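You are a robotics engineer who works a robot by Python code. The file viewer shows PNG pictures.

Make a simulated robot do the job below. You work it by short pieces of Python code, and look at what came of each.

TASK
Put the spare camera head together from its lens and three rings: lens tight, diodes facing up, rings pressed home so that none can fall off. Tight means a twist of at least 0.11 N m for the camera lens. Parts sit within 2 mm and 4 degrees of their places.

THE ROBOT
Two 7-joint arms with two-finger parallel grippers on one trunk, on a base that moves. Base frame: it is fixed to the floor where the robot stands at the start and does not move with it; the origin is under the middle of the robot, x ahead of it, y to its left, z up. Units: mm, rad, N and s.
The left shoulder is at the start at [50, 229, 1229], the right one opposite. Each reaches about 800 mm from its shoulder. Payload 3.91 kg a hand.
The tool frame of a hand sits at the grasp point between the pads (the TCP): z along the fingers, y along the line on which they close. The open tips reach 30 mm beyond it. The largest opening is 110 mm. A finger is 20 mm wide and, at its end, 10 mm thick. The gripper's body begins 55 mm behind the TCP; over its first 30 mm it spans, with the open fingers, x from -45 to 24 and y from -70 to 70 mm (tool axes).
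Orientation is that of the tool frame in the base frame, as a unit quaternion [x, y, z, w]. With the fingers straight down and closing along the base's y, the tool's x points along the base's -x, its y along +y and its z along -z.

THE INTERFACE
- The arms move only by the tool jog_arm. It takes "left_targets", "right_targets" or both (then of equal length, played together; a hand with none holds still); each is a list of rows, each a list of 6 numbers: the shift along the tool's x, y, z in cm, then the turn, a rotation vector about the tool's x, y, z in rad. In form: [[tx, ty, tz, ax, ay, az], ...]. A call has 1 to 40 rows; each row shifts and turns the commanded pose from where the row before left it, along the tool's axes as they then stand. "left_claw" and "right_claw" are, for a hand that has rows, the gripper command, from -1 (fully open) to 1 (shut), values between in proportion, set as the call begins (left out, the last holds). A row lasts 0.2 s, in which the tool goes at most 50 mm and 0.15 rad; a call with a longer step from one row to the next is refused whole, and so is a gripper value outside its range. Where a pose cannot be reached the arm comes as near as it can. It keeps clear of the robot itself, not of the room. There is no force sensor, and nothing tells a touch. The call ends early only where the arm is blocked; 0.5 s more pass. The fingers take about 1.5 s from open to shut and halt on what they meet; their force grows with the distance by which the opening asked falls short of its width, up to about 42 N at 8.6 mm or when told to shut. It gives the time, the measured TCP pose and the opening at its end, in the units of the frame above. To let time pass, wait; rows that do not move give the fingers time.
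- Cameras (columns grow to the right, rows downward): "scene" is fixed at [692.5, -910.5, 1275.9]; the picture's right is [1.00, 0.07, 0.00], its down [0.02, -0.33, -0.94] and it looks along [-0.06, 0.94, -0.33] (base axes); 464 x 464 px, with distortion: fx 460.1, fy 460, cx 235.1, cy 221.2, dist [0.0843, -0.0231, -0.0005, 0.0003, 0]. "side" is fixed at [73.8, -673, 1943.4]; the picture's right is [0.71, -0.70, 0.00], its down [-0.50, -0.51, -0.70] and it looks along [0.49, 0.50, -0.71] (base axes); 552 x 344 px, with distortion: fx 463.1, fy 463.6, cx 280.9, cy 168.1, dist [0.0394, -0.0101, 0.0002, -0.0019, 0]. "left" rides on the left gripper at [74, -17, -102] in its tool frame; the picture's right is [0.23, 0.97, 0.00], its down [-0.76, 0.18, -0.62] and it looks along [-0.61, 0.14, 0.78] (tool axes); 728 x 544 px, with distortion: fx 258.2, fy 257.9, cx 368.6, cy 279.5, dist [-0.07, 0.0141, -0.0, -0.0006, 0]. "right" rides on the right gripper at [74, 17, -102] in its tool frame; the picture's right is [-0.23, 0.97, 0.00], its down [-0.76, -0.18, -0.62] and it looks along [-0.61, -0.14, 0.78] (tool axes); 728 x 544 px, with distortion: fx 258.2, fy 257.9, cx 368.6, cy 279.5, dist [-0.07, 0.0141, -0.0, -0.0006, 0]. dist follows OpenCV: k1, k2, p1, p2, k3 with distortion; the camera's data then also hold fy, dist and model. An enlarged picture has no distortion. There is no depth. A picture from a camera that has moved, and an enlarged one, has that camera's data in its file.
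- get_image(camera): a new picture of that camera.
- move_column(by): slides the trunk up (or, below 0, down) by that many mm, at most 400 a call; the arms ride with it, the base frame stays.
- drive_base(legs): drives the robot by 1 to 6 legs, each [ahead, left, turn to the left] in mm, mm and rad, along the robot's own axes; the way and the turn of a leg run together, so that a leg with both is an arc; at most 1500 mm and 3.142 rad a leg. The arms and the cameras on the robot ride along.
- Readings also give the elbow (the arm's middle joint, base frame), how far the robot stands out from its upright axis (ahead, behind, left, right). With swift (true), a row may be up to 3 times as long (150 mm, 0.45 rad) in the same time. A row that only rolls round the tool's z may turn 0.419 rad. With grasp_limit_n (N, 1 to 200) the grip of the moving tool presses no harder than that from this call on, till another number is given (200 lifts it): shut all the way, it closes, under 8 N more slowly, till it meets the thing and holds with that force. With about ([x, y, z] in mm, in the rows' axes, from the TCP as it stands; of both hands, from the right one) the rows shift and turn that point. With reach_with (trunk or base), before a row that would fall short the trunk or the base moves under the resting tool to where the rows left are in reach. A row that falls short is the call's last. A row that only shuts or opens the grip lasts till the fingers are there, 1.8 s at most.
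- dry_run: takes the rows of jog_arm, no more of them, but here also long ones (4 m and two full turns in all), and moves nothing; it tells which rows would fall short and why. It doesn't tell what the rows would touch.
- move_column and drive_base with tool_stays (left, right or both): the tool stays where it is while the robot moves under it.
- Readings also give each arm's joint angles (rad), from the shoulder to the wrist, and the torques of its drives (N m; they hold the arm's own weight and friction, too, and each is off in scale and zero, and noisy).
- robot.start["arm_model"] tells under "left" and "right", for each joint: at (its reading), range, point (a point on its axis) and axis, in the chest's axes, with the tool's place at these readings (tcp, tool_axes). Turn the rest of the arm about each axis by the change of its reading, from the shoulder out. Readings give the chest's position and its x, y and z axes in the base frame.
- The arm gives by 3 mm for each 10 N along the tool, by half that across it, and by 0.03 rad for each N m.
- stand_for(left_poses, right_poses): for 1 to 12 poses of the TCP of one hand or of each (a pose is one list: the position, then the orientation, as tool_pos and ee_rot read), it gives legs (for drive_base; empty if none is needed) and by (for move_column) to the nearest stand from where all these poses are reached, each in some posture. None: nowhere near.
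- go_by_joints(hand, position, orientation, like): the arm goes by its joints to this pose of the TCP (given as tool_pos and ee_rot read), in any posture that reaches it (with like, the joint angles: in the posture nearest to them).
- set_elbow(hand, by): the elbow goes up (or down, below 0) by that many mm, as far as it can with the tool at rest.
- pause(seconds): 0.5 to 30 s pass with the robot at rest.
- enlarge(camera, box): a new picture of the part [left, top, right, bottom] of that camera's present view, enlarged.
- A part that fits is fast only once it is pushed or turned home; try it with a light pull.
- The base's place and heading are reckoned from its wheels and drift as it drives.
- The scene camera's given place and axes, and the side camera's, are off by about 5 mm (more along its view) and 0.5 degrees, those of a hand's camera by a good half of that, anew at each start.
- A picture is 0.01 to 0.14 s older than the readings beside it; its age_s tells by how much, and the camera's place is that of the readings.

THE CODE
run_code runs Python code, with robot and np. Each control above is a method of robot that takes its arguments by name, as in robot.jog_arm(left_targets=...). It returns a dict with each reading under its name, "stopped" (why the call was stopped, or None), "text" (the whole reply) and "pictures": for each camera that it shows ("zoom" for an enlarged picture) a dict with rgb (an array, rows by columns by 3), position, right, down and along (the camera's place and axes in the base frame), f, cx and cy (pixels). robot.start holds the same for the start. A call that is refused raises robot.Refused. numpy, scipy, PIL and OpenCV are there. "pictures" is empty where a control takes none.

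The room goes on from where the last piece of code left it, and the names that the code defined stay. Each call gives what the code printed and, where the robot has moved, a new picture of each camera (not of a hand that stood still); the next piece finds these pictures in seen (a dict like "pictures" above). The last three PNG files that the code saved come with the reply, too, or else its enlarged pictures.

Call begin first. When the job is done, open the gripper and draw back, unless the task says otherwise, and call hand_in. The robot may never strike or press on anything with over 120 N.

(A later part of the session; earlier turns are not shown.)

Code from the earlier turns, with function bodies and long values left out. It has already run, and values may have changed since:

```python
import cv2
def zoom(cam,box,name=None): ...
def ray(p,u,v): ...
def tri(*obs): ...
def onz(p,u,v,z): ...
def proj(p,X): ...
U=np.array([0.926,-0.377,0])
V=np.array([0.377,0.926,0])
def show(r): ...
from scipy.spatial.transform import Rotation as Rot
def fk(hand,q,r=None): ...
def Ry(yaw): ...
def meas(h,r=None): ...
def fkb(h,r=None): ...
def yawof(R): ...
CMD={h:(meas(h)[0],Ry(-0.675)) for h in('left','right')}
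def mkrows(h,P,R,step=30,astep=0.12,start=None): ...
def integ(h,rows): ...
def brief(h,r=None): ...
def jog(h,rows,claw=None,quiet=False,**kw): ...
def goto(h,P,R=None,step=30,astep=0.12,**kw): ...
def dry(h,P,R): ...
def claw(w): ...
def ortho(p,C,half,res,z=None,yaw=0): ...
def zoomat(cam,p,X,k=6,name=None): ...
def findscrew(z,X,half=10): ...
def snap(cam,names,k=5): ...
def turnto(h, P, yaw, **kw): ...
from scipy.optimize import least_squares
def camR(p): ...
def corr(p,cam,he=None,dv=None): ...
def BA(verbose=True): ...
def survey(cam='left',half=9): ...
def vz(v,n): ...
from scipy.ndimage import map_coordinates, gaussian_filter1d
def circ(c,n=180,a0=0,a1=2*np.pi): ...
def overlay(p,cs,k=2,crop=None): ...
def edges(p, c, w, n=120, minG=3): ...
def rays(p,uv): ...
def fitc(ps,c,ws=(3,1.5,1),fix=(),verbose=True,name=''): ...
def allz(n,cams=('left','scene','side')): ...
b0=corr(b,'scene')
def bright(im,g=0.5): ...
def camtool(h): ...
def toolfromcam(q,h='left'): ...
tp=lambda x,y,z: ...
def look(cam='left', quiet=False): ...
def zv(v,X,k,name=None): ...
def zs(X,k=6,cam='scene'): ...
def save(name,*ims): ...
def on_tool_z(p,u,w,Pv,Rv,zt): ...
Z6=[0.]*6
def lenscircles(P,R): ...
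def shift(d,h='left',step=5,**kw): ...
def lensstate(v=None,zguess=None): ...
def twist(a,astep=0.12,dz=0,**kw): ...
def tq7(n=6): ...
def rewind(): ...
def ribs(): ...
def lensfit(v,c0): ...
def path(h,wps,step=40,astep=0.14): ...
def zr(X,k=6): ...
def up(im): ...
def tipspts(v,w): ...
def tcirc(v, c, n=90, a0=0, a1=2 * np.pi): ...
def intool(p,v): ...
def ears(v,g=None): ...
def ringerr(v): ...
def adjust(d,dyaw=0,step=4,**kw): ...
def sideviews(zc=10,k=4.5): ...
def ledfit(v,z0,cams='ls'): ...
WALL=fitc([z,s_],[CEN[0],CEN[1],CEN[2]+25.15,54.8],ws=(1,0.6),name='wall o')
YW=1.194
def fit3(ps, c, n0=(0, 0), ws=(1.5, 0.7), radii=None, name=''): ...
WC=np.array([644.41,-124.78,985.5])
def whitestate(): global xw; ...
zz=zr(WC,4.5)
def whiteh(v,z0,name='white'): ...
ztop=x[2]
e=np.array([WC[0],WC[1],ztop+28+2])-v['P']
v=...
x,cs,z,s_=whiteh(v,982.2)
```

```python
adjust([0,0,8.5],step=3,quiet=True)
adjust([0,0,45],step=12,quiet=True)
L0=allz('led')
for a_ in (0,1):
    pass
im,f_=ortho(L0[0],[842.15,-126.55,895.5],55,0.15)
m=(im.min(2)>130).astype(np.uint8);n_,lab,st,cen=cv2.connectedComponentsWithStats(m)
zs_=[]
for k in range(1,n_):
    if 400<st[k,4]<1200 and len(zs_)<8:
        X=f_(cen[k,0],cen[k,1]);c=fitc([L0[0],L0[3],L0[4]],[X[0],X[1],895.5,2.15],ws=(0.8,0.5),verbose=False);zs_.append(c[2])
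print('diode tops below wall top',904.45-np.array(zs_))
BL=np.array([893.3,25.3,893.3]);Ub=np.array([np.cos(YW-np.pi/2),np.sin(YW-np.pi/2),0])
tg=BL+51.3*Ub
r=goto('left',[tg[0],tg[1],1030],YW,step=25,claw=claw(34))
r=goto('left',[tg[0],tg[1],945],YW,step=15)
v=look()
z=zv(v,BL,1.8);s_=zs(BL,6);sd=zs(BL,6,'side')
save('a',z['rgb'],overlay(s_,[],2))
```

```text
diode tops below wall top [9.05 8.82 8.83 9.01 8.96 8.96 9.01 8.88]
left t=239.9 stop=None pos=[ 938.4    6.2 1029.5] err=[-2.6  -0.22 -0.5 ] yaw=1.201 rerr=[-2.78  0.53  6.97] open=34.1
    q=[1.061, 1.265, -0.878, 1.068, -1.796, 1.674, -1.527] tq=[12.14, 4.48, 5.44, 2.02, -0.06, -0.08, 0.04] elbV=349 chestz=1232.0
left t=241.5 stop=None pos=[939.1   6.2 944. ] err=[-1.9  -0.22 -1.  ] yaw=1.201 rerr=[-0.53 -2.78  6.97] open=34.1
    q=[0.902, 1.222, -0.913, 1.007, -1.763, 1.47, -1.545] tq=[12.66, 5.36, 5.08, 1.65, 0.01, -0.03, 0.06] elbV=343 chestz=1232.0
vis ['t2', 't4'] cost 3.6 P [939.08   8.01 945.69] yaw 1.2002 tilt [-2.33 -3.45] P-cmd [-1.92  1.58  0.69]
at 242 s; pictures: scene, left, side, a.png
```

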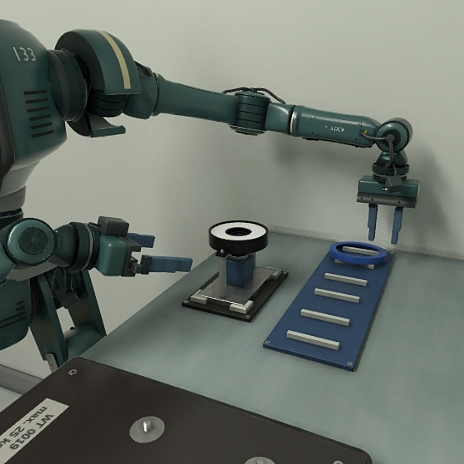

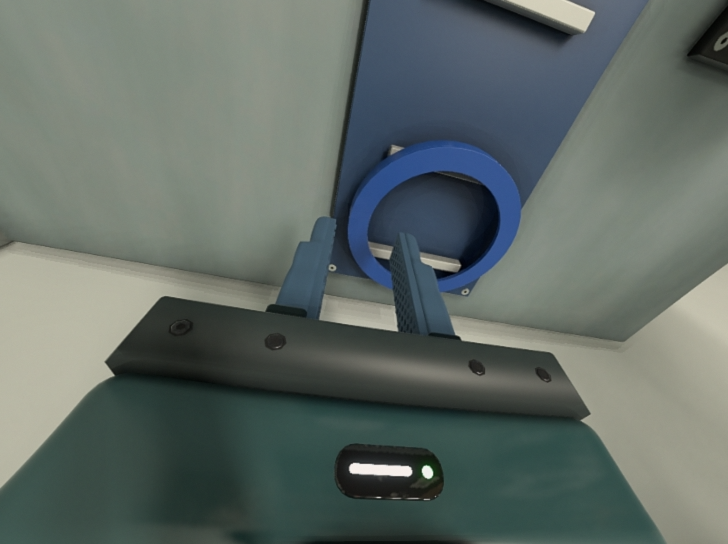

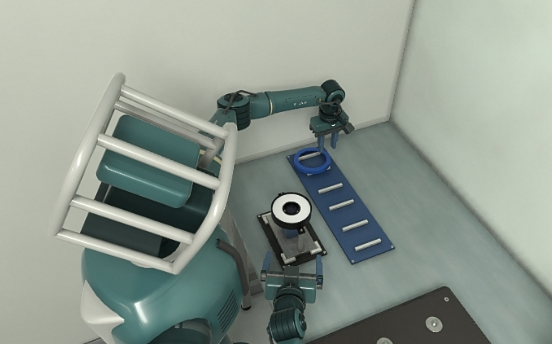

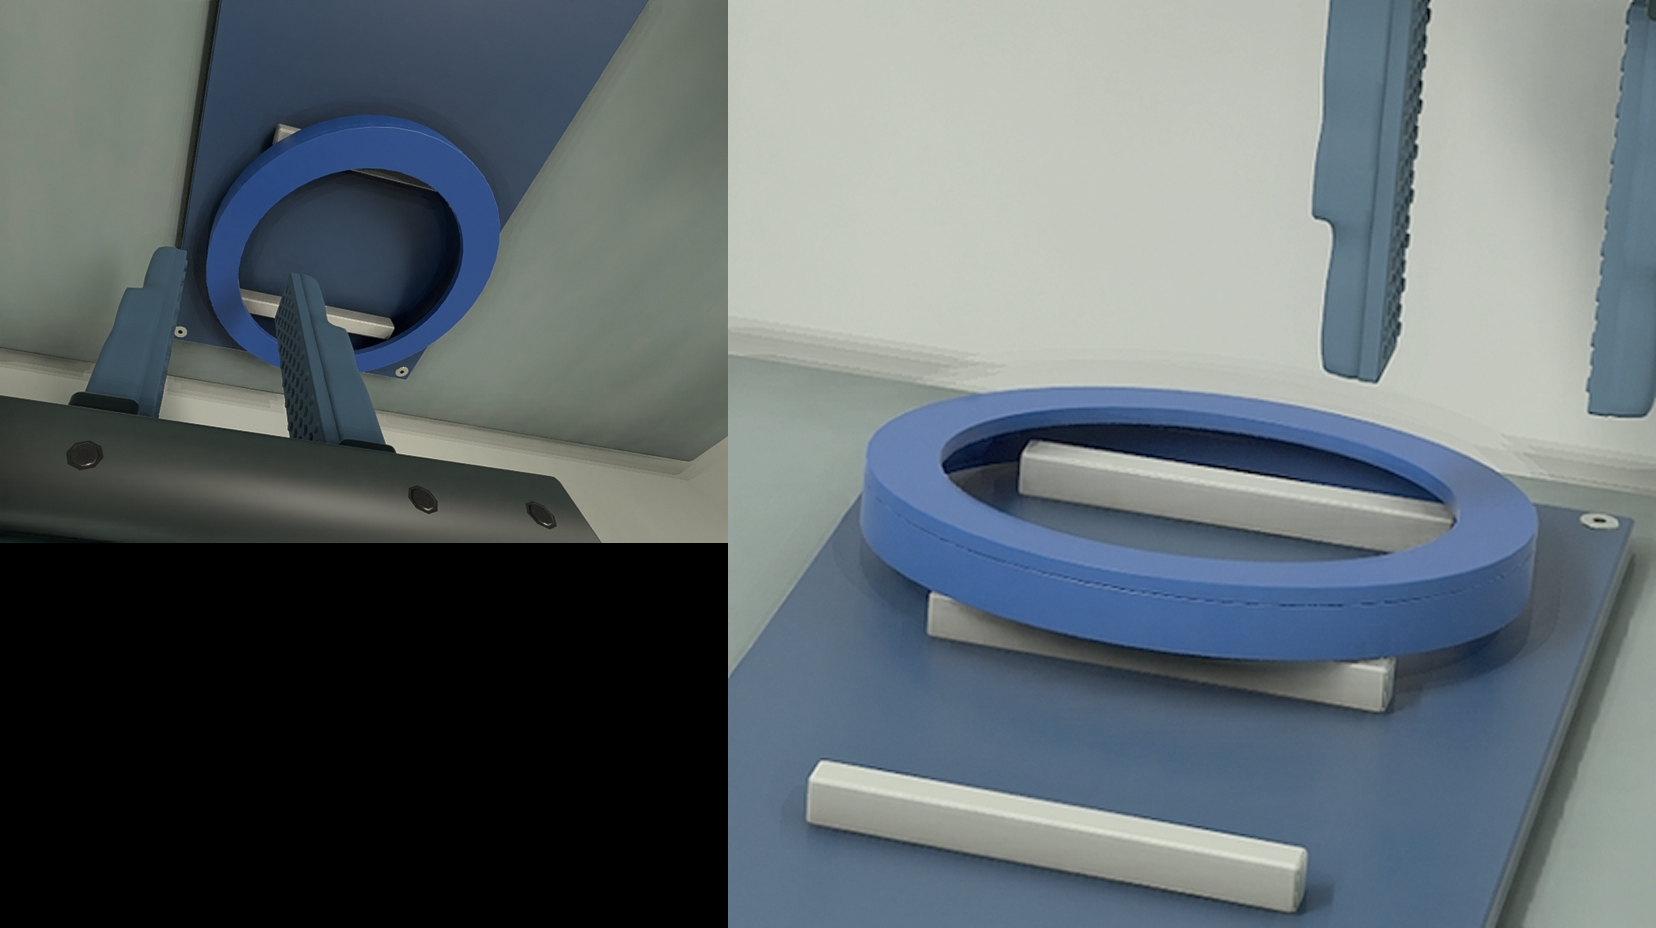

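```python
def edges2(q,r0,dz,w,sel,n=160):
    a=np.linspace(0,2*np.pi,n,endpoint=False);nr=np.stack([np.cos(a),np.sin(a)],1)
    facing=((q['position'][:2]-r0*nr)*nr).sum(1)/np.linalg.norm(q['position'])   # >0: outer side is seen
    keep=facing>0.03 if sel>0 else facing<-0.03
    ds=np.linspace(-w,w,41)
    X=np.stack([(r0+ds[None])*nr[:,:1],(r0+ds[None])*nr[:,1:],np.full((n,41),dz)],2)
    uv=proj(q,X.reshape(-1,3)).reshape(n,41,2);H,W=q['rgb'].shape[:2]
    ok=keep&(uv[...,0].min(1)>1)&(uv[...,0].max(1)<W-2)&(uv[...,1].min(1)>1)&(uv[...,1].max(1)<H-2)
    im=255*(q['rgb']/255.)**0.7
    pr=np.stack([map_coordinates(im[...,k],[uv[...,1],uv[...,0]],order=1) for k in range(3)],2)
    g=np.linalg.norm(gaussian_filter1d(pr,1.5,axis=1,order=1),axis=2);out=[]
    for i in np.where(ok)[0]:
        j=g[i].argmax()
        if 1<j<39 and g[i,j]>0.8*w:
            dj=0.5*(g[i,j-1]-g[i,j+1])/(g[i,j-1]-2*g[i,j]+g[i,j+1]-1e-9);out.append(uv[i,j]+dj*(uv[i,j+1]-uv[i,j-1])/2)
    return np.array(out).reshape(-1,2)
def capfit(ps,x0,free=(0,1,2,3,4),ws=(2,1.2,0.7),name='cap'):
    # x: centre of top face (world), tilt, Ro, Ri, H, lip
    x=np.array(x0,float);free=list(free)
    fr=lambda x,p:intool(p,dict(P=x[:3],R=Rot.from_rotvec([x[3],x[4],0]).as_matrix()))
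    cs=lambda x:[(x[5],0,-1),(x[5],-x[7],1),(x[6],0,1),(x[6],-x[8],-1)]
    for w in ws:
        E=[(p,k,edges2(fr(x,p),c[0],c[1],w,c[2])) for p in ps for k,c in enumerate(cs(x))]
        def res(y):
            xx=x.copy();xx[free]=y;o=[]
            for p,k,uv in E:
                rr,dz,_=cs(xx)[k];q=fr(xx,p);d=rays(q,uv);X=q['position']+d*((dz-q['position'][2])/d[:,2])[:,None];o.append(np.hypot(X[:,0],X[:,1])-rr)
            return np.concatenate(o)
        s_=least_squares(res,x[free],loss='cauchy',f_scale=0.2,x_scale=np.array([1,1,1,.02,.02,1,1,1,1])[free]);x[free]=s_.x
    print(name,x[:3],'tilt',1000*x[3:5],'dims',x[5:],'n',len(s_.fun),'med %.2f'%np.median(abs(s_.fun)))
    return x,[circ([0,0,dz,rr],90)@Rot.from_rotvec([x[3],x[4],0]).as_matrix().T+x[:3] for rr,dz,_ in cs(x)]
xb,cs=capfit([z,s_,sd]+allz('blue',('left',))[:2],[893.3,25.3,893.3,0,0,58,44.7,14,3],free=(0,1,2,5,6,7,8))
save('a',overlay(z,cs,2));save('b',overlay(s_,cs,2))
```

```text
cap [893.68  25.15 893.14] tilt [0. 0.] dims [57.98 43.85 14.4   2.46] n 1123 med 0.40
at 242 s; pictures: a.png, b.png
```

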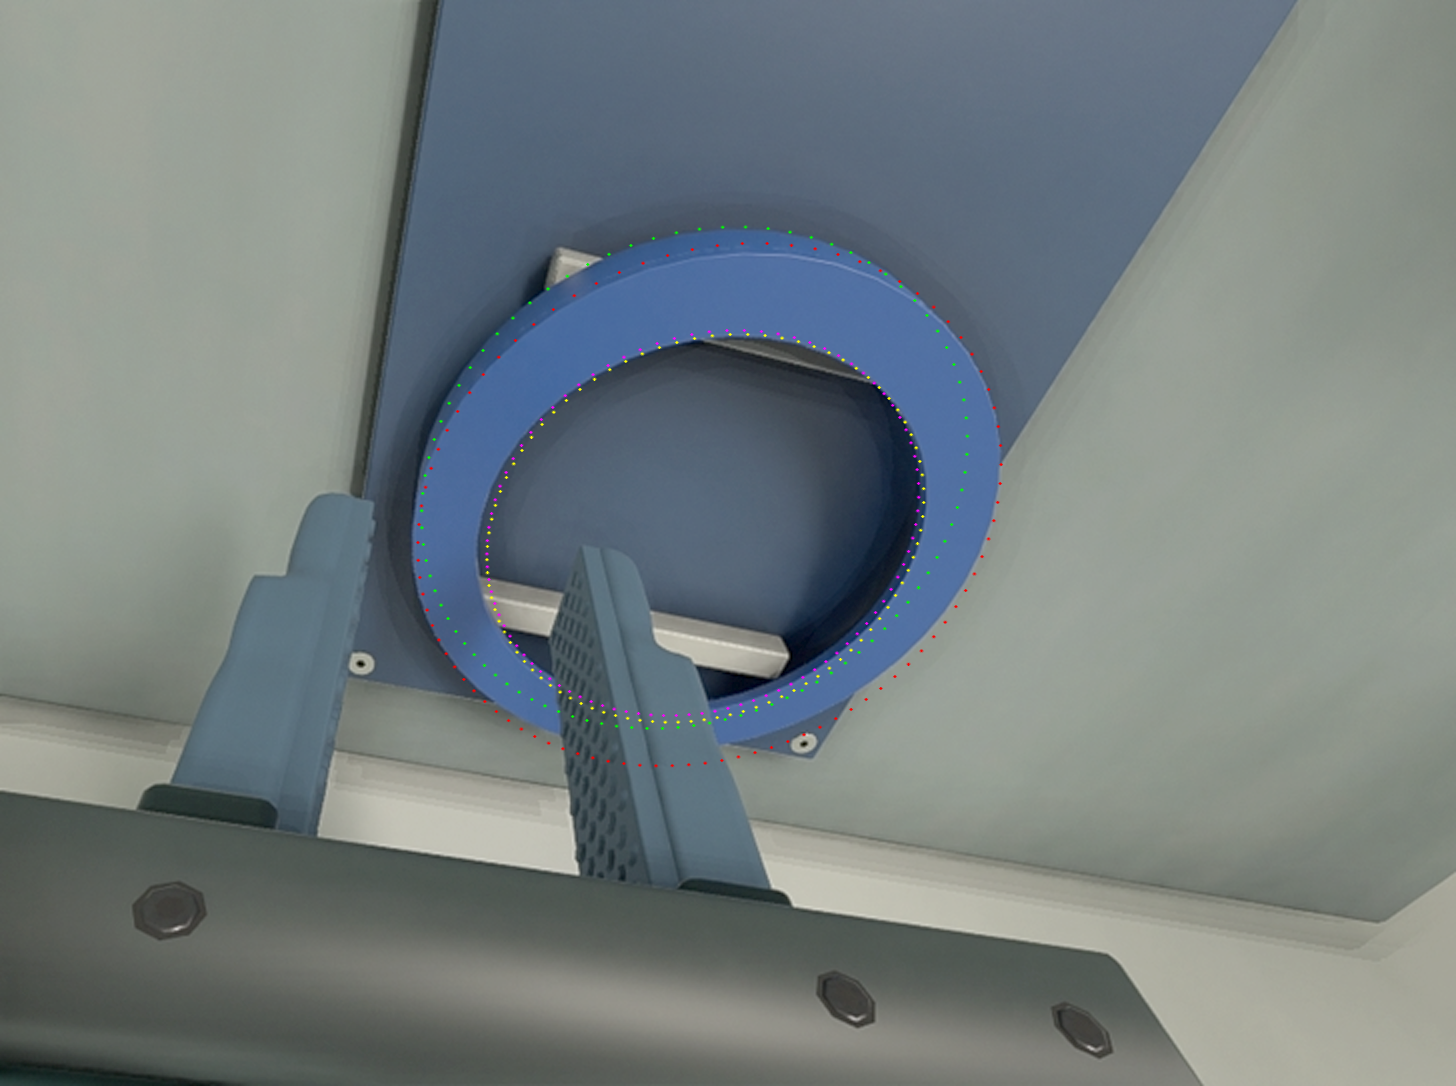

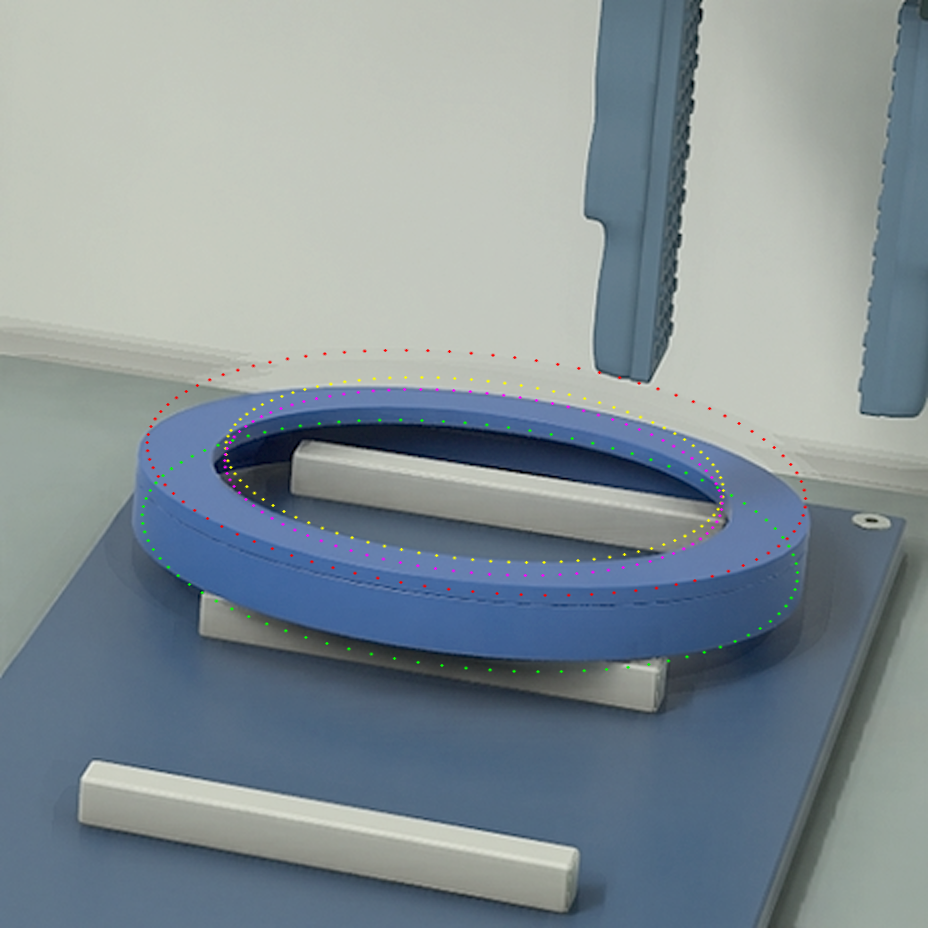

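```python
tl=-0.085*U[:2]
xb,cs=capfit([z,s_,sd,b0]+allz('blue',('left',))[:2],[893.3,24.5,890,tl[0],tl[1],59,45,13,3],free=range(9),ws=(3,2,1.2,0.7))
print('tilt about U,V',xb[3:5]@U[:2],xb[3:5]@V[:2])
save('a',overlay(z,cs,2));save('b',overlay(s_,cs,2),overlay(b0,cs,2))
```

```text
cap [894.05  27.36 889.2 ] tilt [-86.79  27.81] dims [59.39 45.9  13.27  3.2 ] n 1814 med 0.16
tilt about U,V -0.09085562943821984 -0.00696393943290926
at 242 s; pictures: a.png, b.png
```

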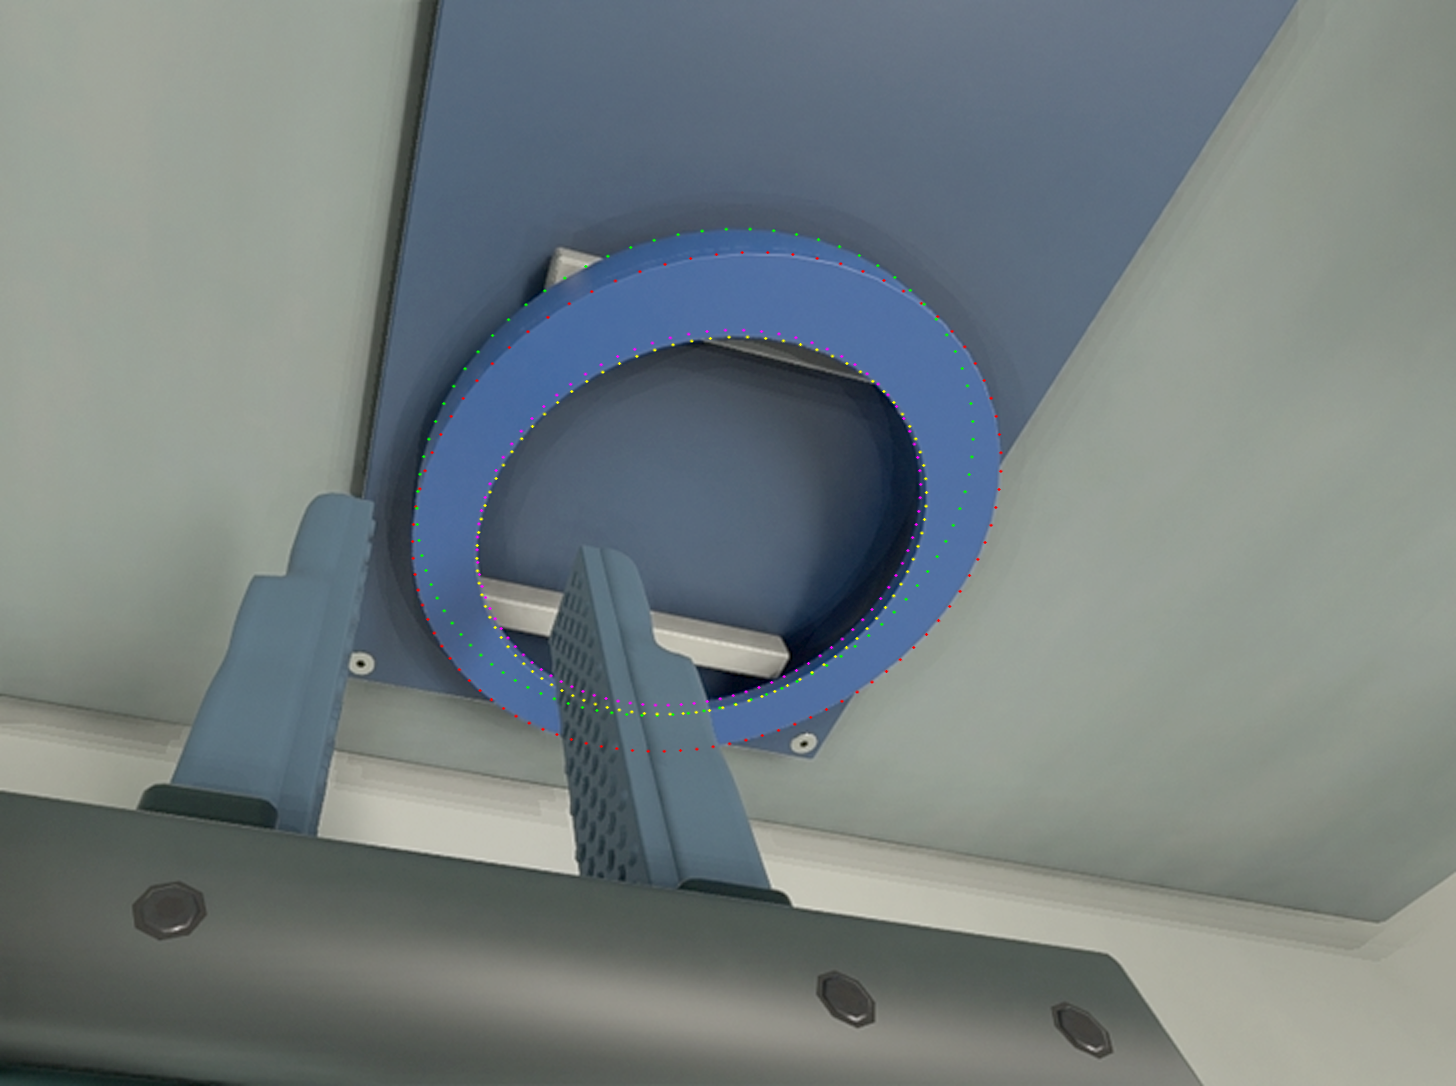

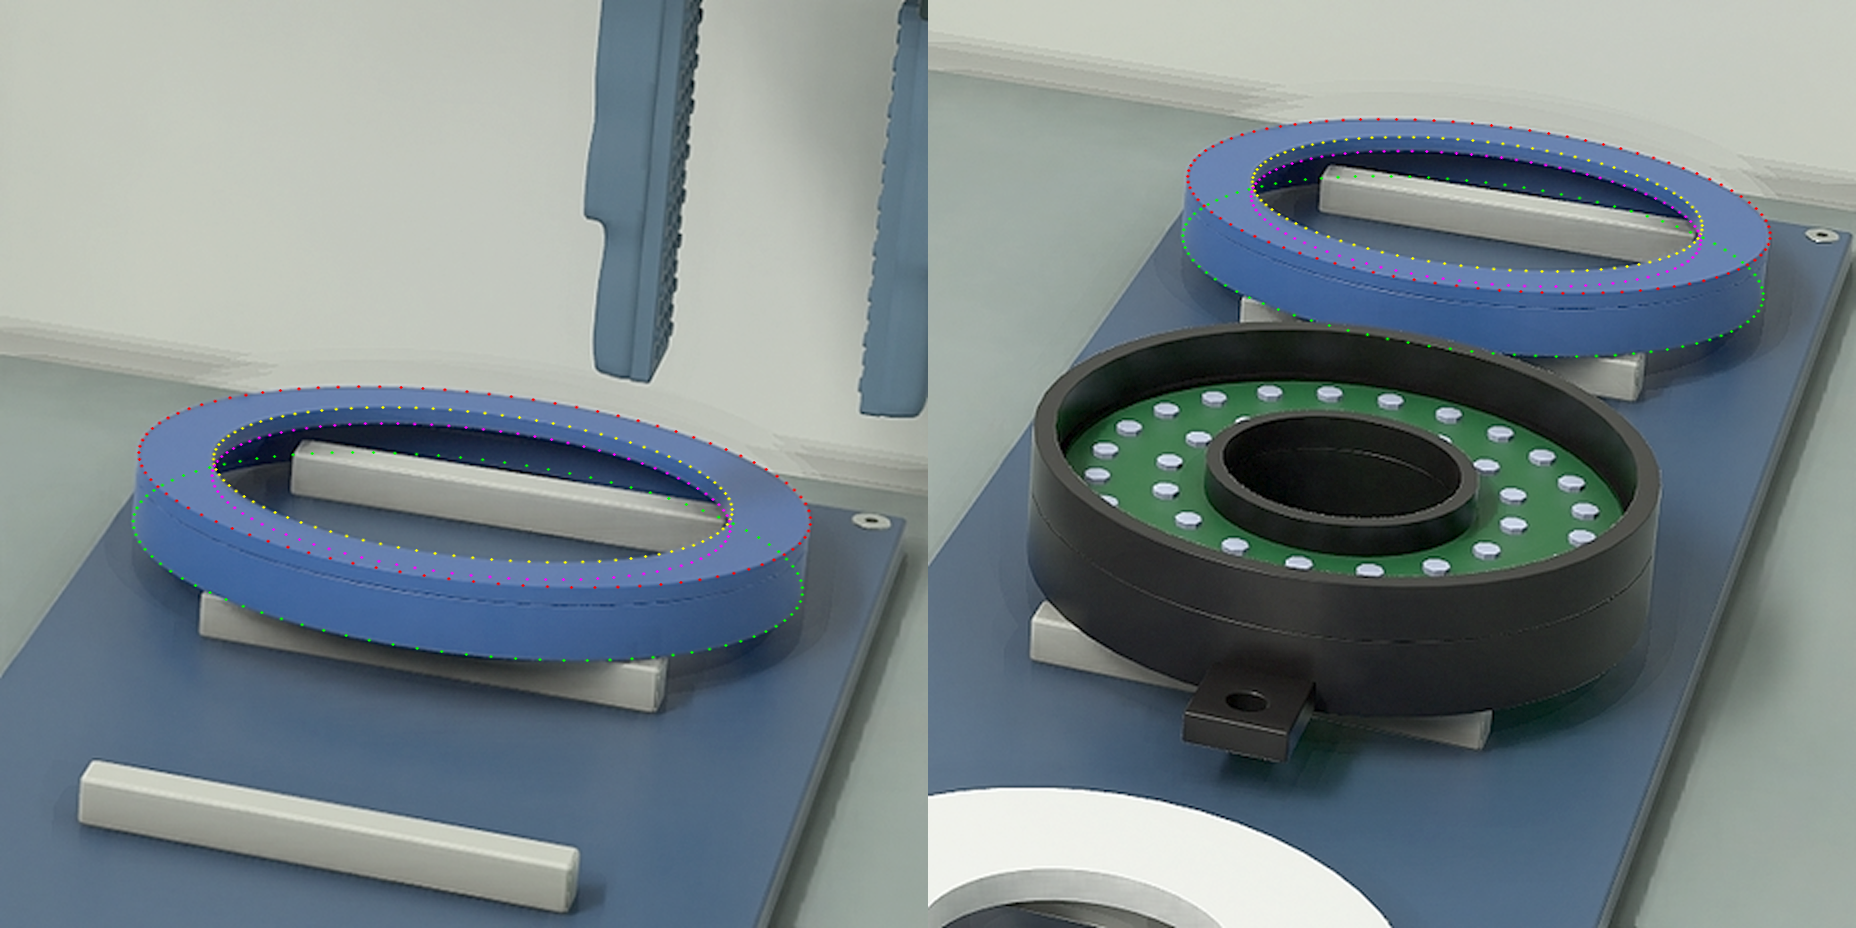

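```python
Rt_=Rot.from_rotvec([xb[3],xb[4],0]).as_matrix()
Rg=Rt_@Ry(YW);Pg=xb[:3]+Rt_@(52.1*Ub+np.array([0,0,23.0]))
def servo(Pd,Rd,v,step=5,astep=0.03,gain=1.0,**kw):
    Pc,Rc=CMD['left'];dR=Rot.from_matrix(Rd@v['R'].T).as_rotvec()
    return goto('left',Pc+gain*(Pd-v['P']),Rot.from_rotvec(gain*dR).as_matrix()@Rc,step=step,astep=astep,**kw)
servo(Pg+Rt_@np.array([0,0,12.]),Rg,v)
def capintool(v,x0,ps=None,name='cap in tool',ws=(2,1.2,0.7)):
    z=zv(v,x0[:3],1.7);s_=zs(x0[:3]+[0,0,-5],5.5)
    x,cs=capfit([z,s_],x0,ws=ws)
    ct=v['R'].T@(x[:3]-v['P']);nt=v['R'].T@Rot.from_rotvec([x[3],x[4],0]).as_matrix()[:,2]
    print(name,ct,'normal in tool',1000*nt[:2]);return x,cs,z,s_,ct,nt
v=look();x,cs,z,s_,ct,nt=capintool(v,xb)
Pg=x[:3]+Rt_@(52.1*Ub+np.array([0,0,23.0]))
servo(Pg,Rg,v,step=4)
v=look();x,cs,z,s_,ct,nt=capintool(v,xb)
save('a',overlay(z,cs,1),overlay(s_,cs+[tipspts(v,34)],2))
```

```text
left t=243.0 stop=None pos=[943.6   9.2 923.7] err=[-1.79 -0.46  0.02] yaw=1.192 rerr=[2.77 0.63 4.42] open=34.1
    q=[0.887, 1.171, -0.894, 0.862, -1.693, 1.44, -1.669] tq=[12.72, 6.17, 4.84, 1.91, 0.17, -0.11, 0.05] elbV=333 chestz=1232.0
vis ['t2', 't4'] cost 2.2 P [943.46  10.45 923.9 ] yaw 1.1927 tilt [-84.93  30.54] P-cmd [-1.93  0.79  0.22]
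cap [894.03  27.56 889.11] tilt [-86.62  27.74] dims [59.39 45.9  13.27  3.2 ] n 584 med 0.17
cap in tool [-0.79 52.36 34.7 ] normal in tool [-0.54  3.22]
left t=243.8 stop=None pos=[941.6  11.1 912.6] err=[-3.44  1.49  0.48] yaw=1.192 rerr=[5.13 6.02 2.88] open=34.1
    q=[0.871, 1.157, -0.897, 0.841, -1.691, 1.417, -1.679] tq=[12.81, 5.66, 4.63, 1.08, 0.17, -0.1, 0.0] elbV=332 chestz=1232.0
vis ['t2', 't4'] cost 4.6 P [942.9   10.9  912.27] yaw 1.1922 tilt [-83.16  29.59] P-cmd [-2.15  1.29  0.15]
cap [893.98  27.59 889.12] tilt [-86.57  27.71] dims [59.39 45.9  13.27  3.2 ] n 591 med 0.18
cap in tool [ 0.53 51.7  23.12] normal in tool [-2.48  3.  ]
at 244 s; pictures: scene, left, side, a.png
```

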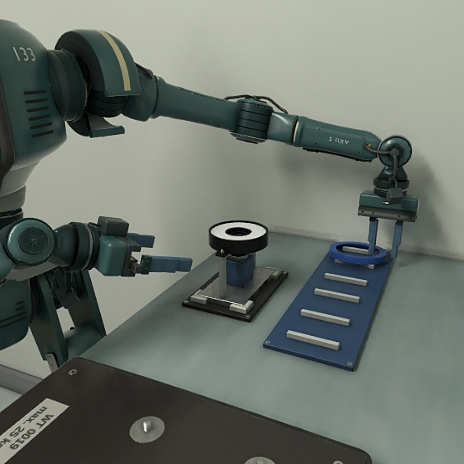

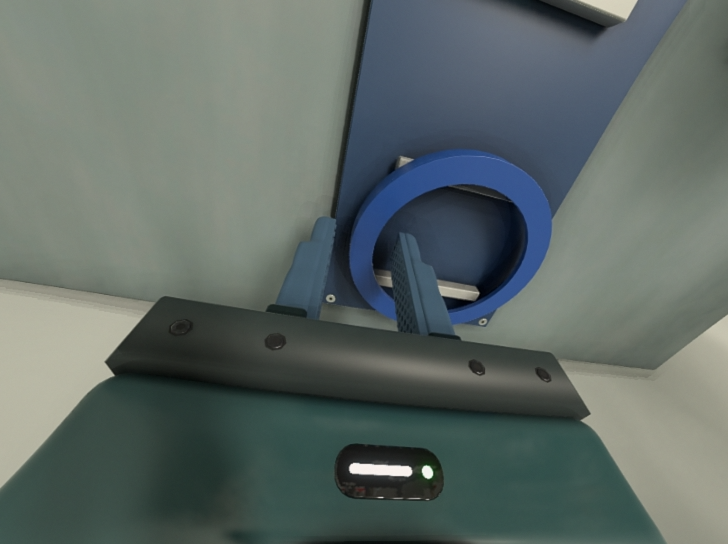

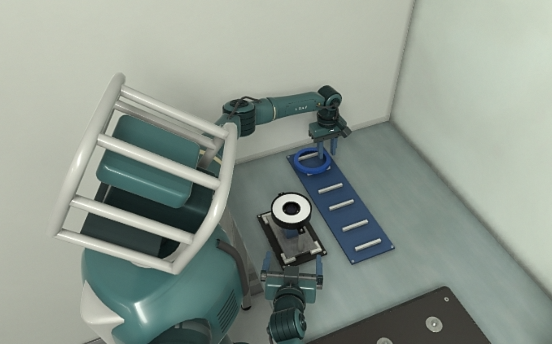

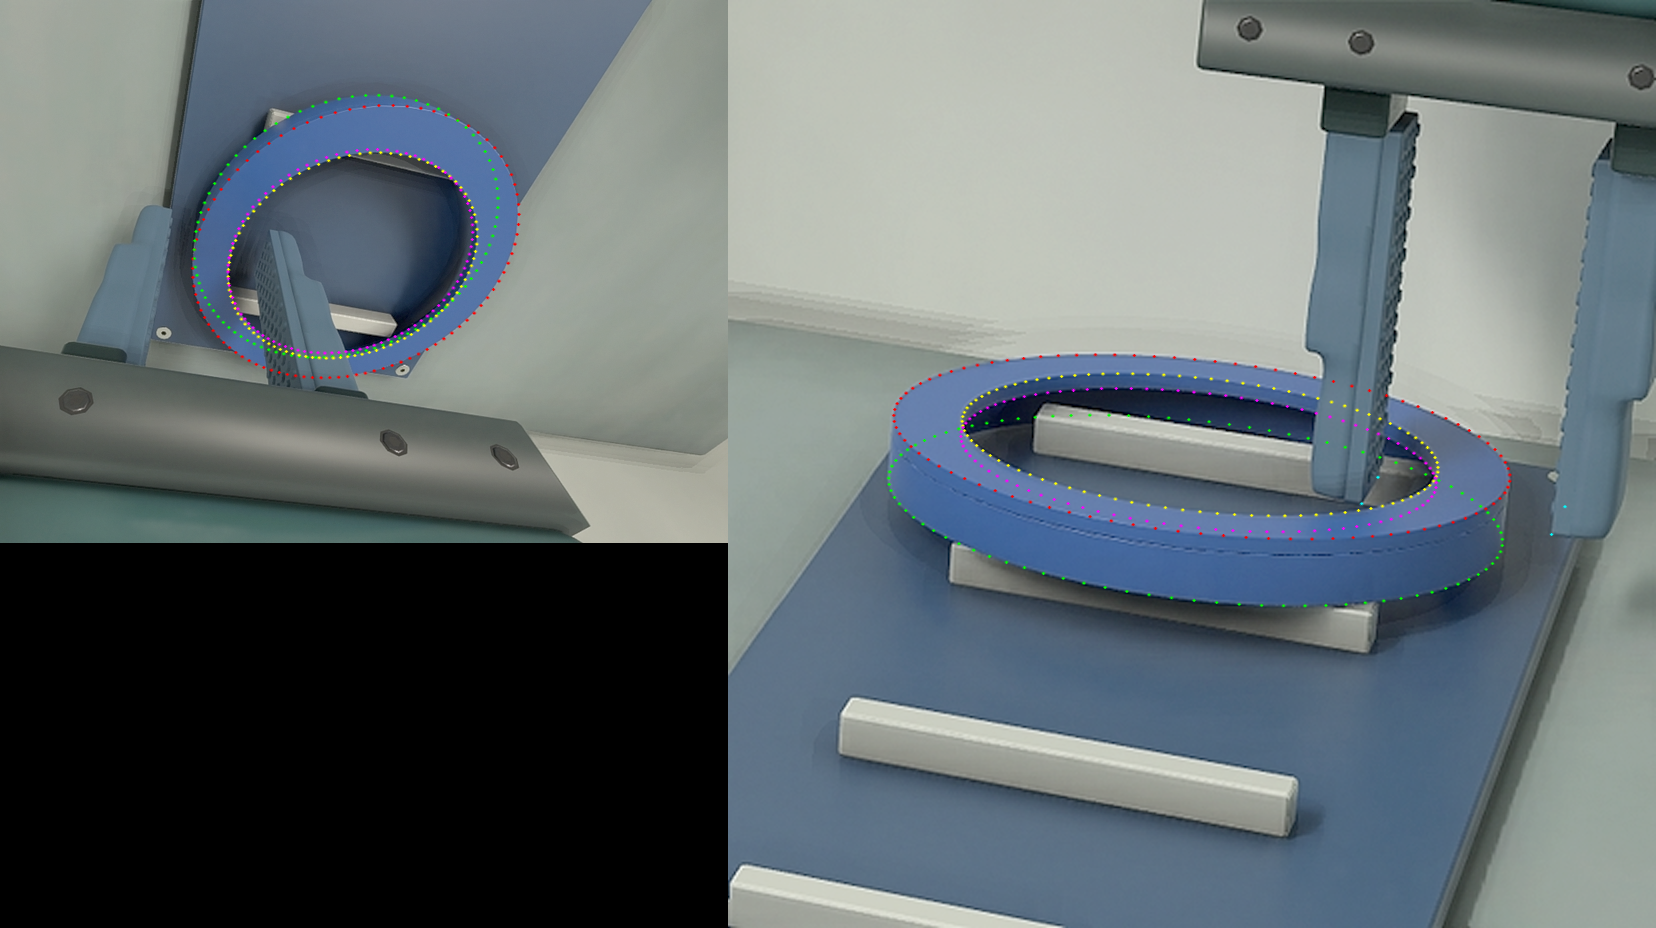

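```python
r=jog('left',[Z6],claw=1,grasp_limit_n=25)
r=jog('left',[Z6]*2,quiet=True)
r=shift(Rt_@np.array([0,0,22.]),step=3)
v=look()
def capguess(v,ct,nt):
    n=v['R']@nt;c=v['P']+v['R']@ct
    return np.array([*c,-np.arcsin(n[1]),np.arcsin(n[0]),*xb[5:]])
x,cs,z,s_,ct,nt=capintool(v,capguess(v,np.array([0.5,52.1,23.1]),nt),ws=(3,2,1.2,0.7))
save('a',overlay(z,cs,1),overlay(s_,cs,2))
```

```text
left t=245.1 stop=None pos=[941.6  11.  912.5] err=[-3.44  1.39  0.38] yaw=1.192 rerr=[4.59 3.25 3.01] open=13.8
    q=[0.871, 1.155, -0.897, 0.841, -1.689, 1.415, -1.679] tq=[12.44, 5.99, 4.72, 1.41, 0.12, -0.06, 0.01] elbV=332 chestz=1232.0
left t=247.5 stop=None pos=[945.   11.1 933.7] err=[-0.66 -0.41 -0.32] yaw=1.192 rerr=[4.59 3.25 3.01] open=13.7
    q=[0.901, 1.185, -0.89, 0.878, -1.693, 1.461, -1.662] tq=[13.41, 6.1, 5.15, 1.48, 0.1, 0.09, 0.05] elbV=334 chestz=1232.0
vis [] cost 0.0 P [943.33  12.45 934.62] yaw 1.1938 tilt [-84.69  30.48] P-cmd [-2.33  0.94  0.59]
cap [894.02  29.34 911.06] tilt [-86.14  31.05] dims [59.39 45.9  13.27  3.2 ] n 578 med 0.18
cap in tool [ 0.33 52.13 23.54] normal in tool [-1.56  0.  ]
at 248 s; pictures: scene, left, side, a.png
```

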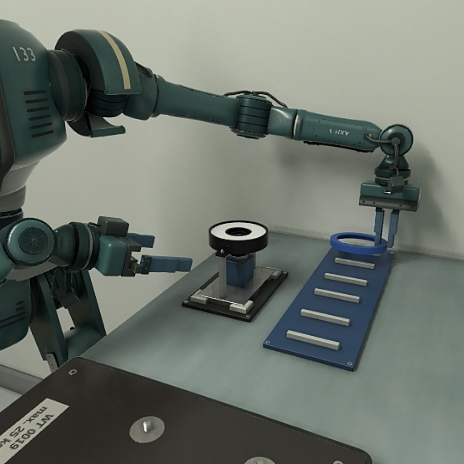

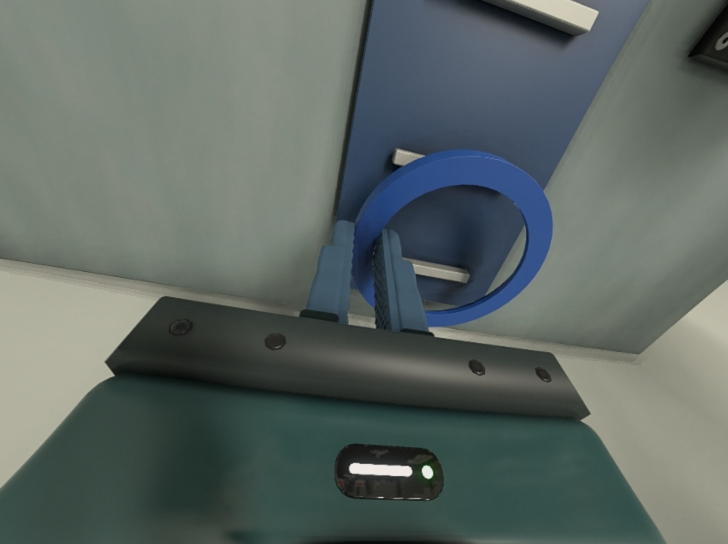

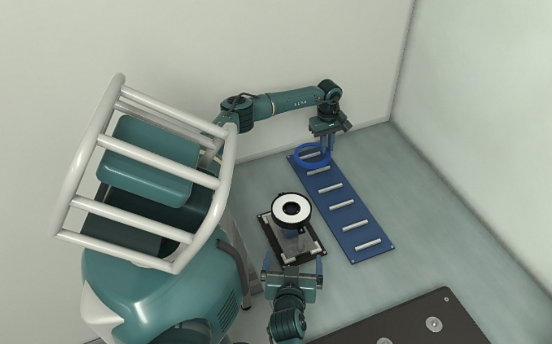

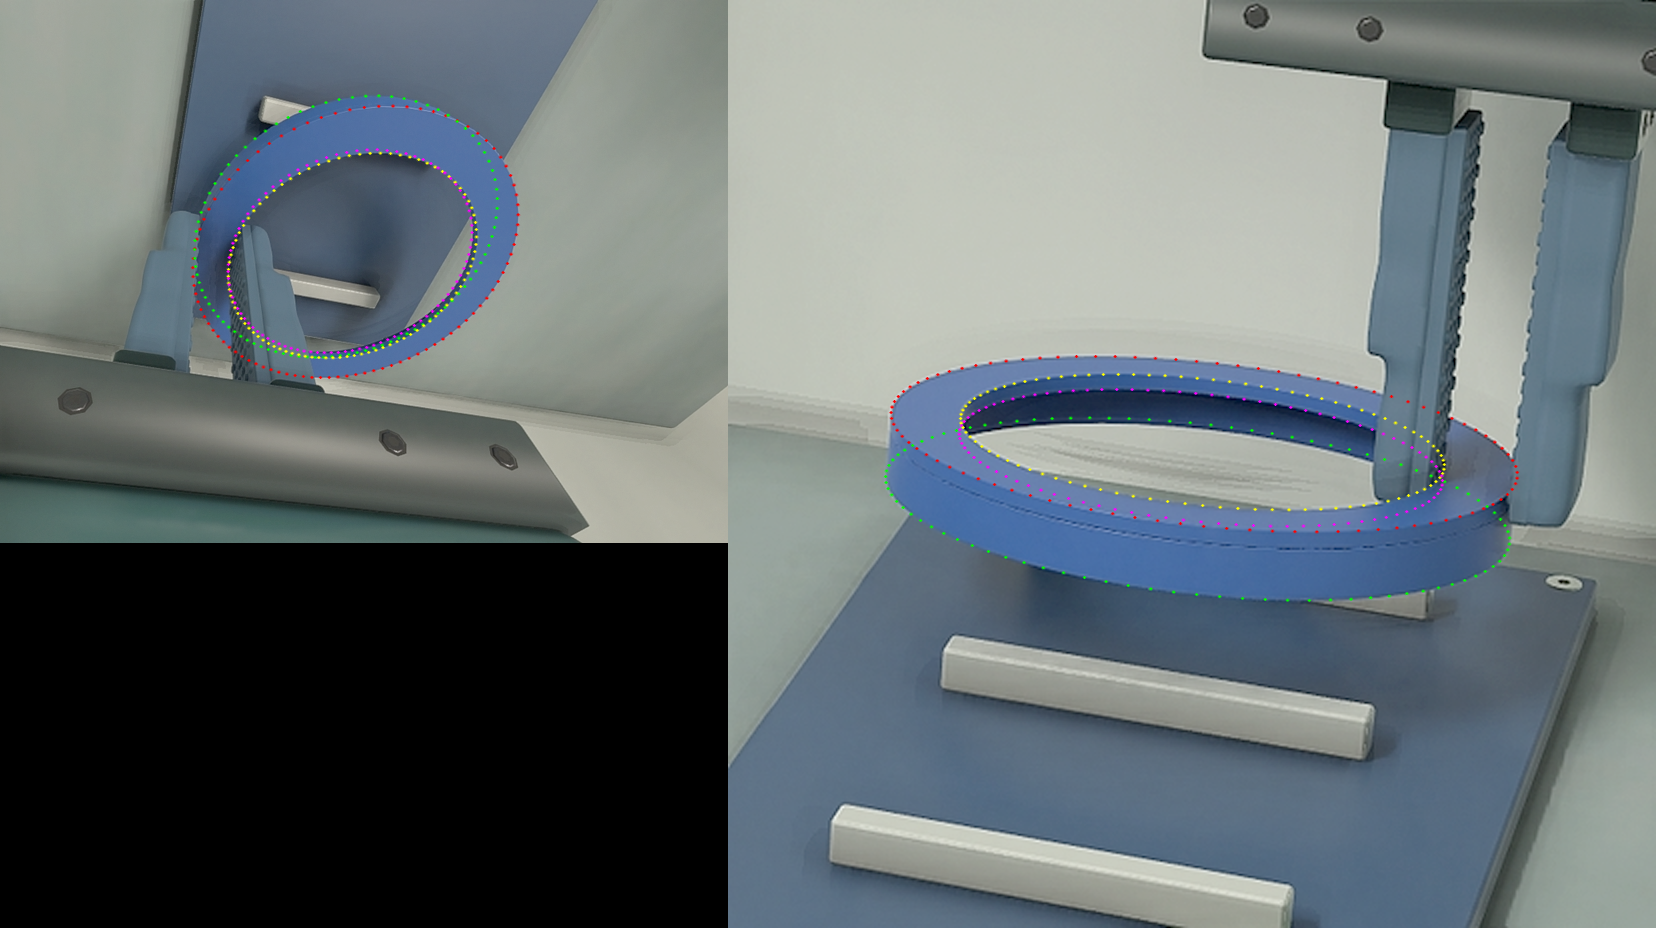

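```python
P0=CMD['left'][0]
r=goto('left',[P0[0]-10,P0[1]-15,1052],YW,step=12,astep=0.02,quiet=True)
tg=WC+52.1*Ub+np.array([2,-1,0])
r=goto('left',[tg[0],tg[1],1052],YW,step=14,quiet=True)
r=goto('left',[tg[0],tg[1],1028],YW,step=6)
def capstate(ws=(2,1.2,0.7)):
    global ct,nt
    v=look();x,cs,z,s_,ct,nt=capintool(v,capguess(v,ct,nt),ws=ws)
    n=Rot.from_rotvec([x[3],x[4],0]).as_matrix()[:,2];e=x[:3]-13.2*n-WC
    print('   skirt bottom - wall top',e);return v,x,e,cs,z,s_
v,x,e,cs,z,s_=capstate()
z2=zv(v,WC,2);cw=fitc([s_],WALL,ws=(1,0.6),fix=(2,3),name='wall')
save('a',overlay(z,cs+[WALL],1),overlay(s_,cs+[WALL],2))
```

```text
left t=255.8 stop=None pos=[ 693.7 -143.8 1027.1] err=[-1.16  1.15 -0.9 ] yaw=1.194 rerr=[-4.43 -0.59 -0.24] open=13.7
    q=[0.867, 1.428, -0.881, 2.208, -1.651, 1.614, -0.529] tq=[8.9, 3.97, 5.91, 0.77, -0.01, -0.14, 0.0] elbV=374 chestz=1232.0
vis ['n1', 'n4'] cost 5.2 P [ 693.39 -143.9  1027.8 ] yaw 1.1931 tilt [-4.15 -0.47] P-cmd [-1.47  1.05 -0.2 ]
cap [ 644.85 -125.17 1004.41] tilt [-6.28  0.79] dims [59.39 45.9  13.27  3.2 ] n 577 med 0.15
cap in tool [ 0.4  52.07 23.29] normal in tool [-2.45 -0.39]
   skirt bottom - wall top [ 0.43 -0.48  5.71]
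wall [ 644.35 -125.18  985.46   54.74] n 97 med 0.23
at 256 s; pictures: scene, left, side, a.png
```

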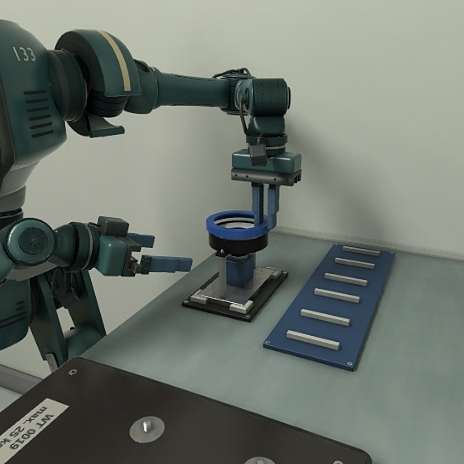

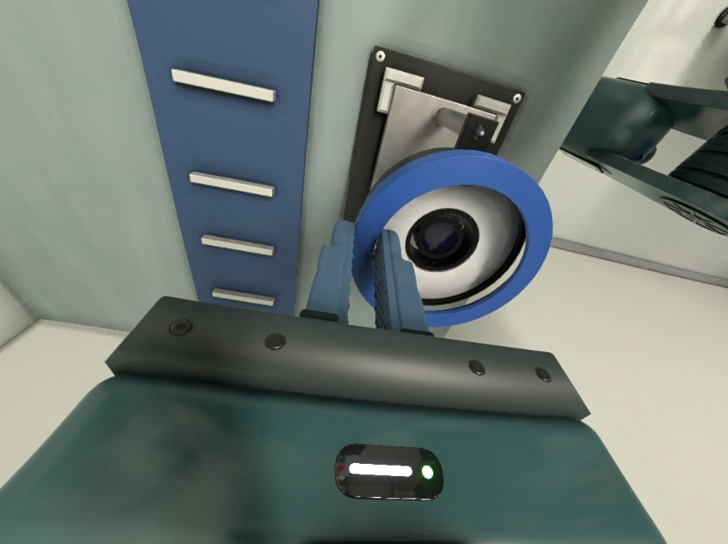

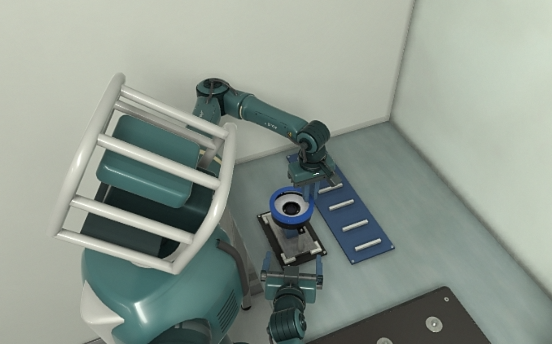

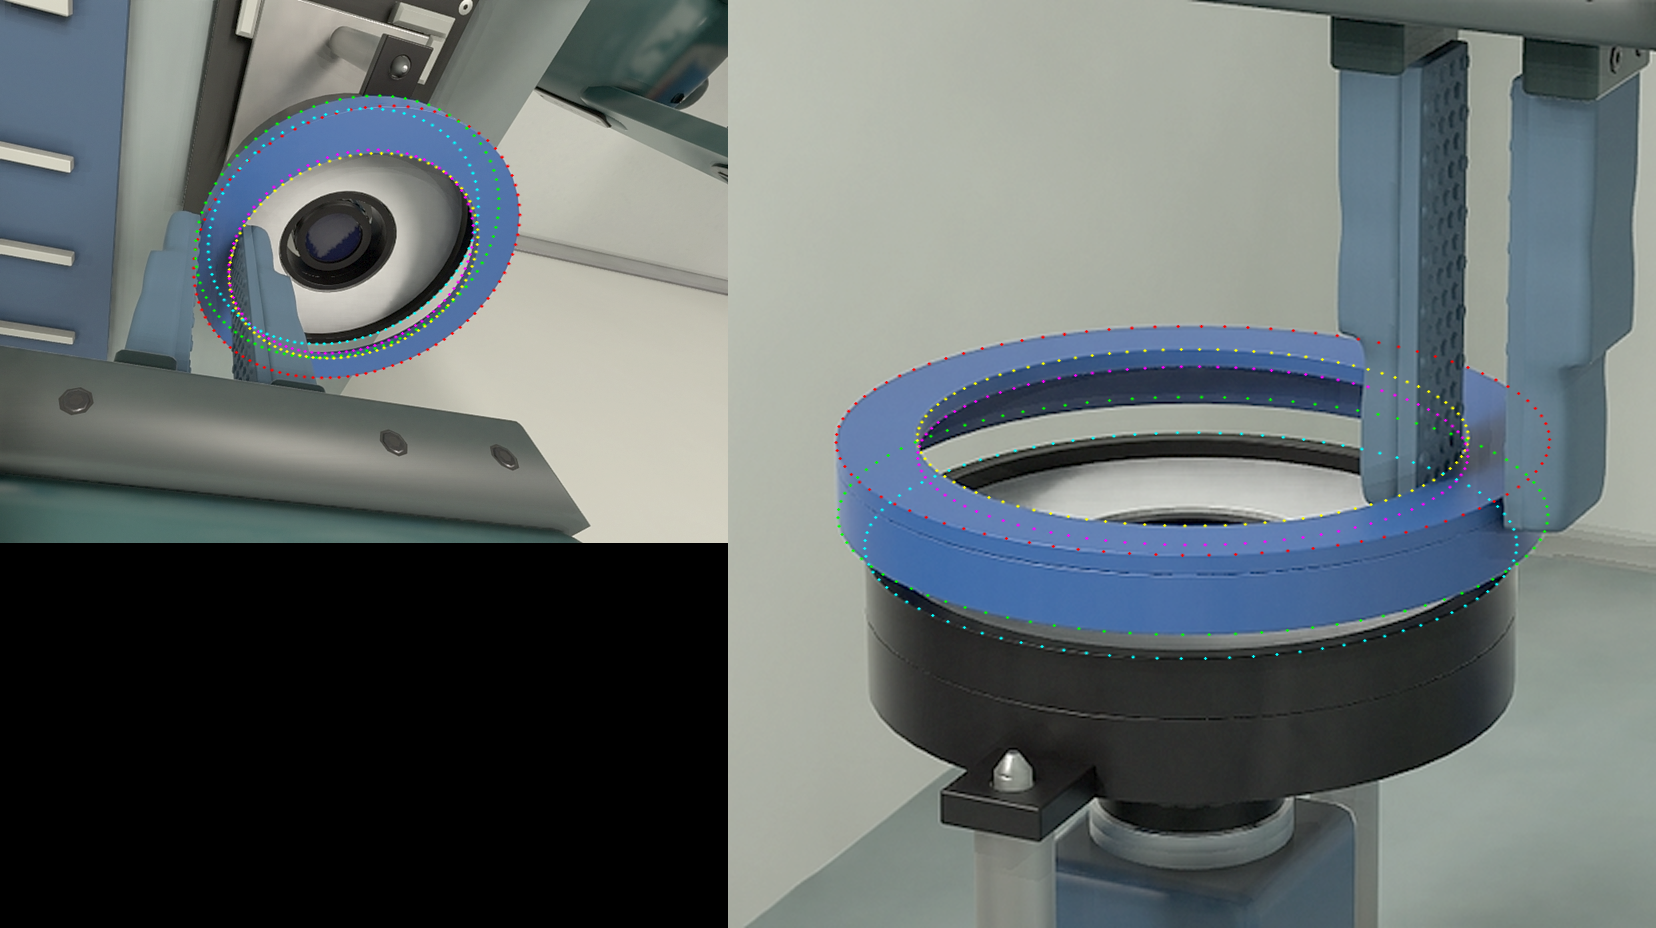

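```python
def axis_now(v):
    z=zv(v,WC,5);c=fitc([z],[WC[0],WC[1],982.42,24.63],ws=(0.8,0.5),fix=(2,3),verbose=False);print('   diffuser hole - WC',c[:2]-WC[:2]);return c
axis_now(v)
def capmove(d,x=None,g=1.0,step=1.0):
    Pc,Rc=CMD['left'];dR=Rot.from_rotvec([-g*x[3],-g*x[4],0]).as_matrix() if x is not None else np.eye(3)
    arm=Rc@(ct+[0,0,13.2])
    return goto('left',Pc+np.array(d,float)+arm-dR@arm,dR@Rc,step=step,astep=0.01)
capmove([-e[0],-e[1],1.6-e[2]],x,0.8)
v,x,e,cs,z,s_=capstate();axis_now(v)
capmove([-0.7*e[0],-0.7*e[1],-1.0])
v,x,e,cs,z,s_=capstate()
zz=zr(WC,4.5)
save('b',up(bright(cv2.resize(zz['rgb'],None,fx=2,fy=2,interpolation=cv2.INTER_CUBIC),0.7)))
```

```text
diffuser hole - WC [-0.09  0.11]
left t=257.3 stop=None pos=[ 693.2 -145.4 1022.5] err=[-1.2  -0.74 -1.33] yaw=1.191 rerr=[ 2.19  0.71 -3.02] open=13.7
    q=[0.86, 1.419, -0.888, 2.208, -1.665, 1.616, -0.524] tq=[9.43, 4.12, 5.97, 0.57, 0.1, 0.03, 0.01] elbV=377 chestz=1232.0
vis ['n1', 'n4'] cost 1.3 P [ 692.84 -143.85 1023.34] yaw 1.1930 tilt [ 2.9  -1.01] P-cmd [-1.56  0.8  -0.49]
cap [ 644.33 -124.98 1000.08] tilt [2.62 0.21] dims [59.39 45.9  13.27  3.2 ] n 572 med 0.15
cap in tool [ 0.42 52.05 23.27] normal in tool [-0.71 -1.04]
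   skirt bottom - wall top [-0.08 -0.16  1.38]
   diffuser hole - WC [-0.03  0.2 ]
left t=258.0 stop=None pos=[ 694.3 -145.3 1022.3] err=[-0.16 -0.76 -0.53] yaw=1.191 rerr=[ 2.19  0.71 -3.02] open=13.7
    q=[0.859, 1.419, -0.89, 2.208, -1.665, 1.614, -0.524] tq=[8.89, 3.78, 5.86, 0.05, -0.13, -0.09, 0.05] elbV=377 chestz=1232.0
vis ['n1', 'n4'] cost 0.7 P [ 692.97 -144.08 1022.61] yaw 1.1927 tilt [ 3.99 -0.91] P-cmd [-1.49  0.46 -0.22]
cap [ 644.49 -125.24  999.6 ] tilt [1.74 0.1 ] dims [59.39 45.9  13.27  3.2 ] n 570 med 0.19
cap in tool [ 0.48 52.   23.04] normal in tool [-2.46 -0.11]
   skirt bottom - wall top [ 0.08 -0.43  0.9 ]
at 258 s; pictures: scene, left, side, b.png
```

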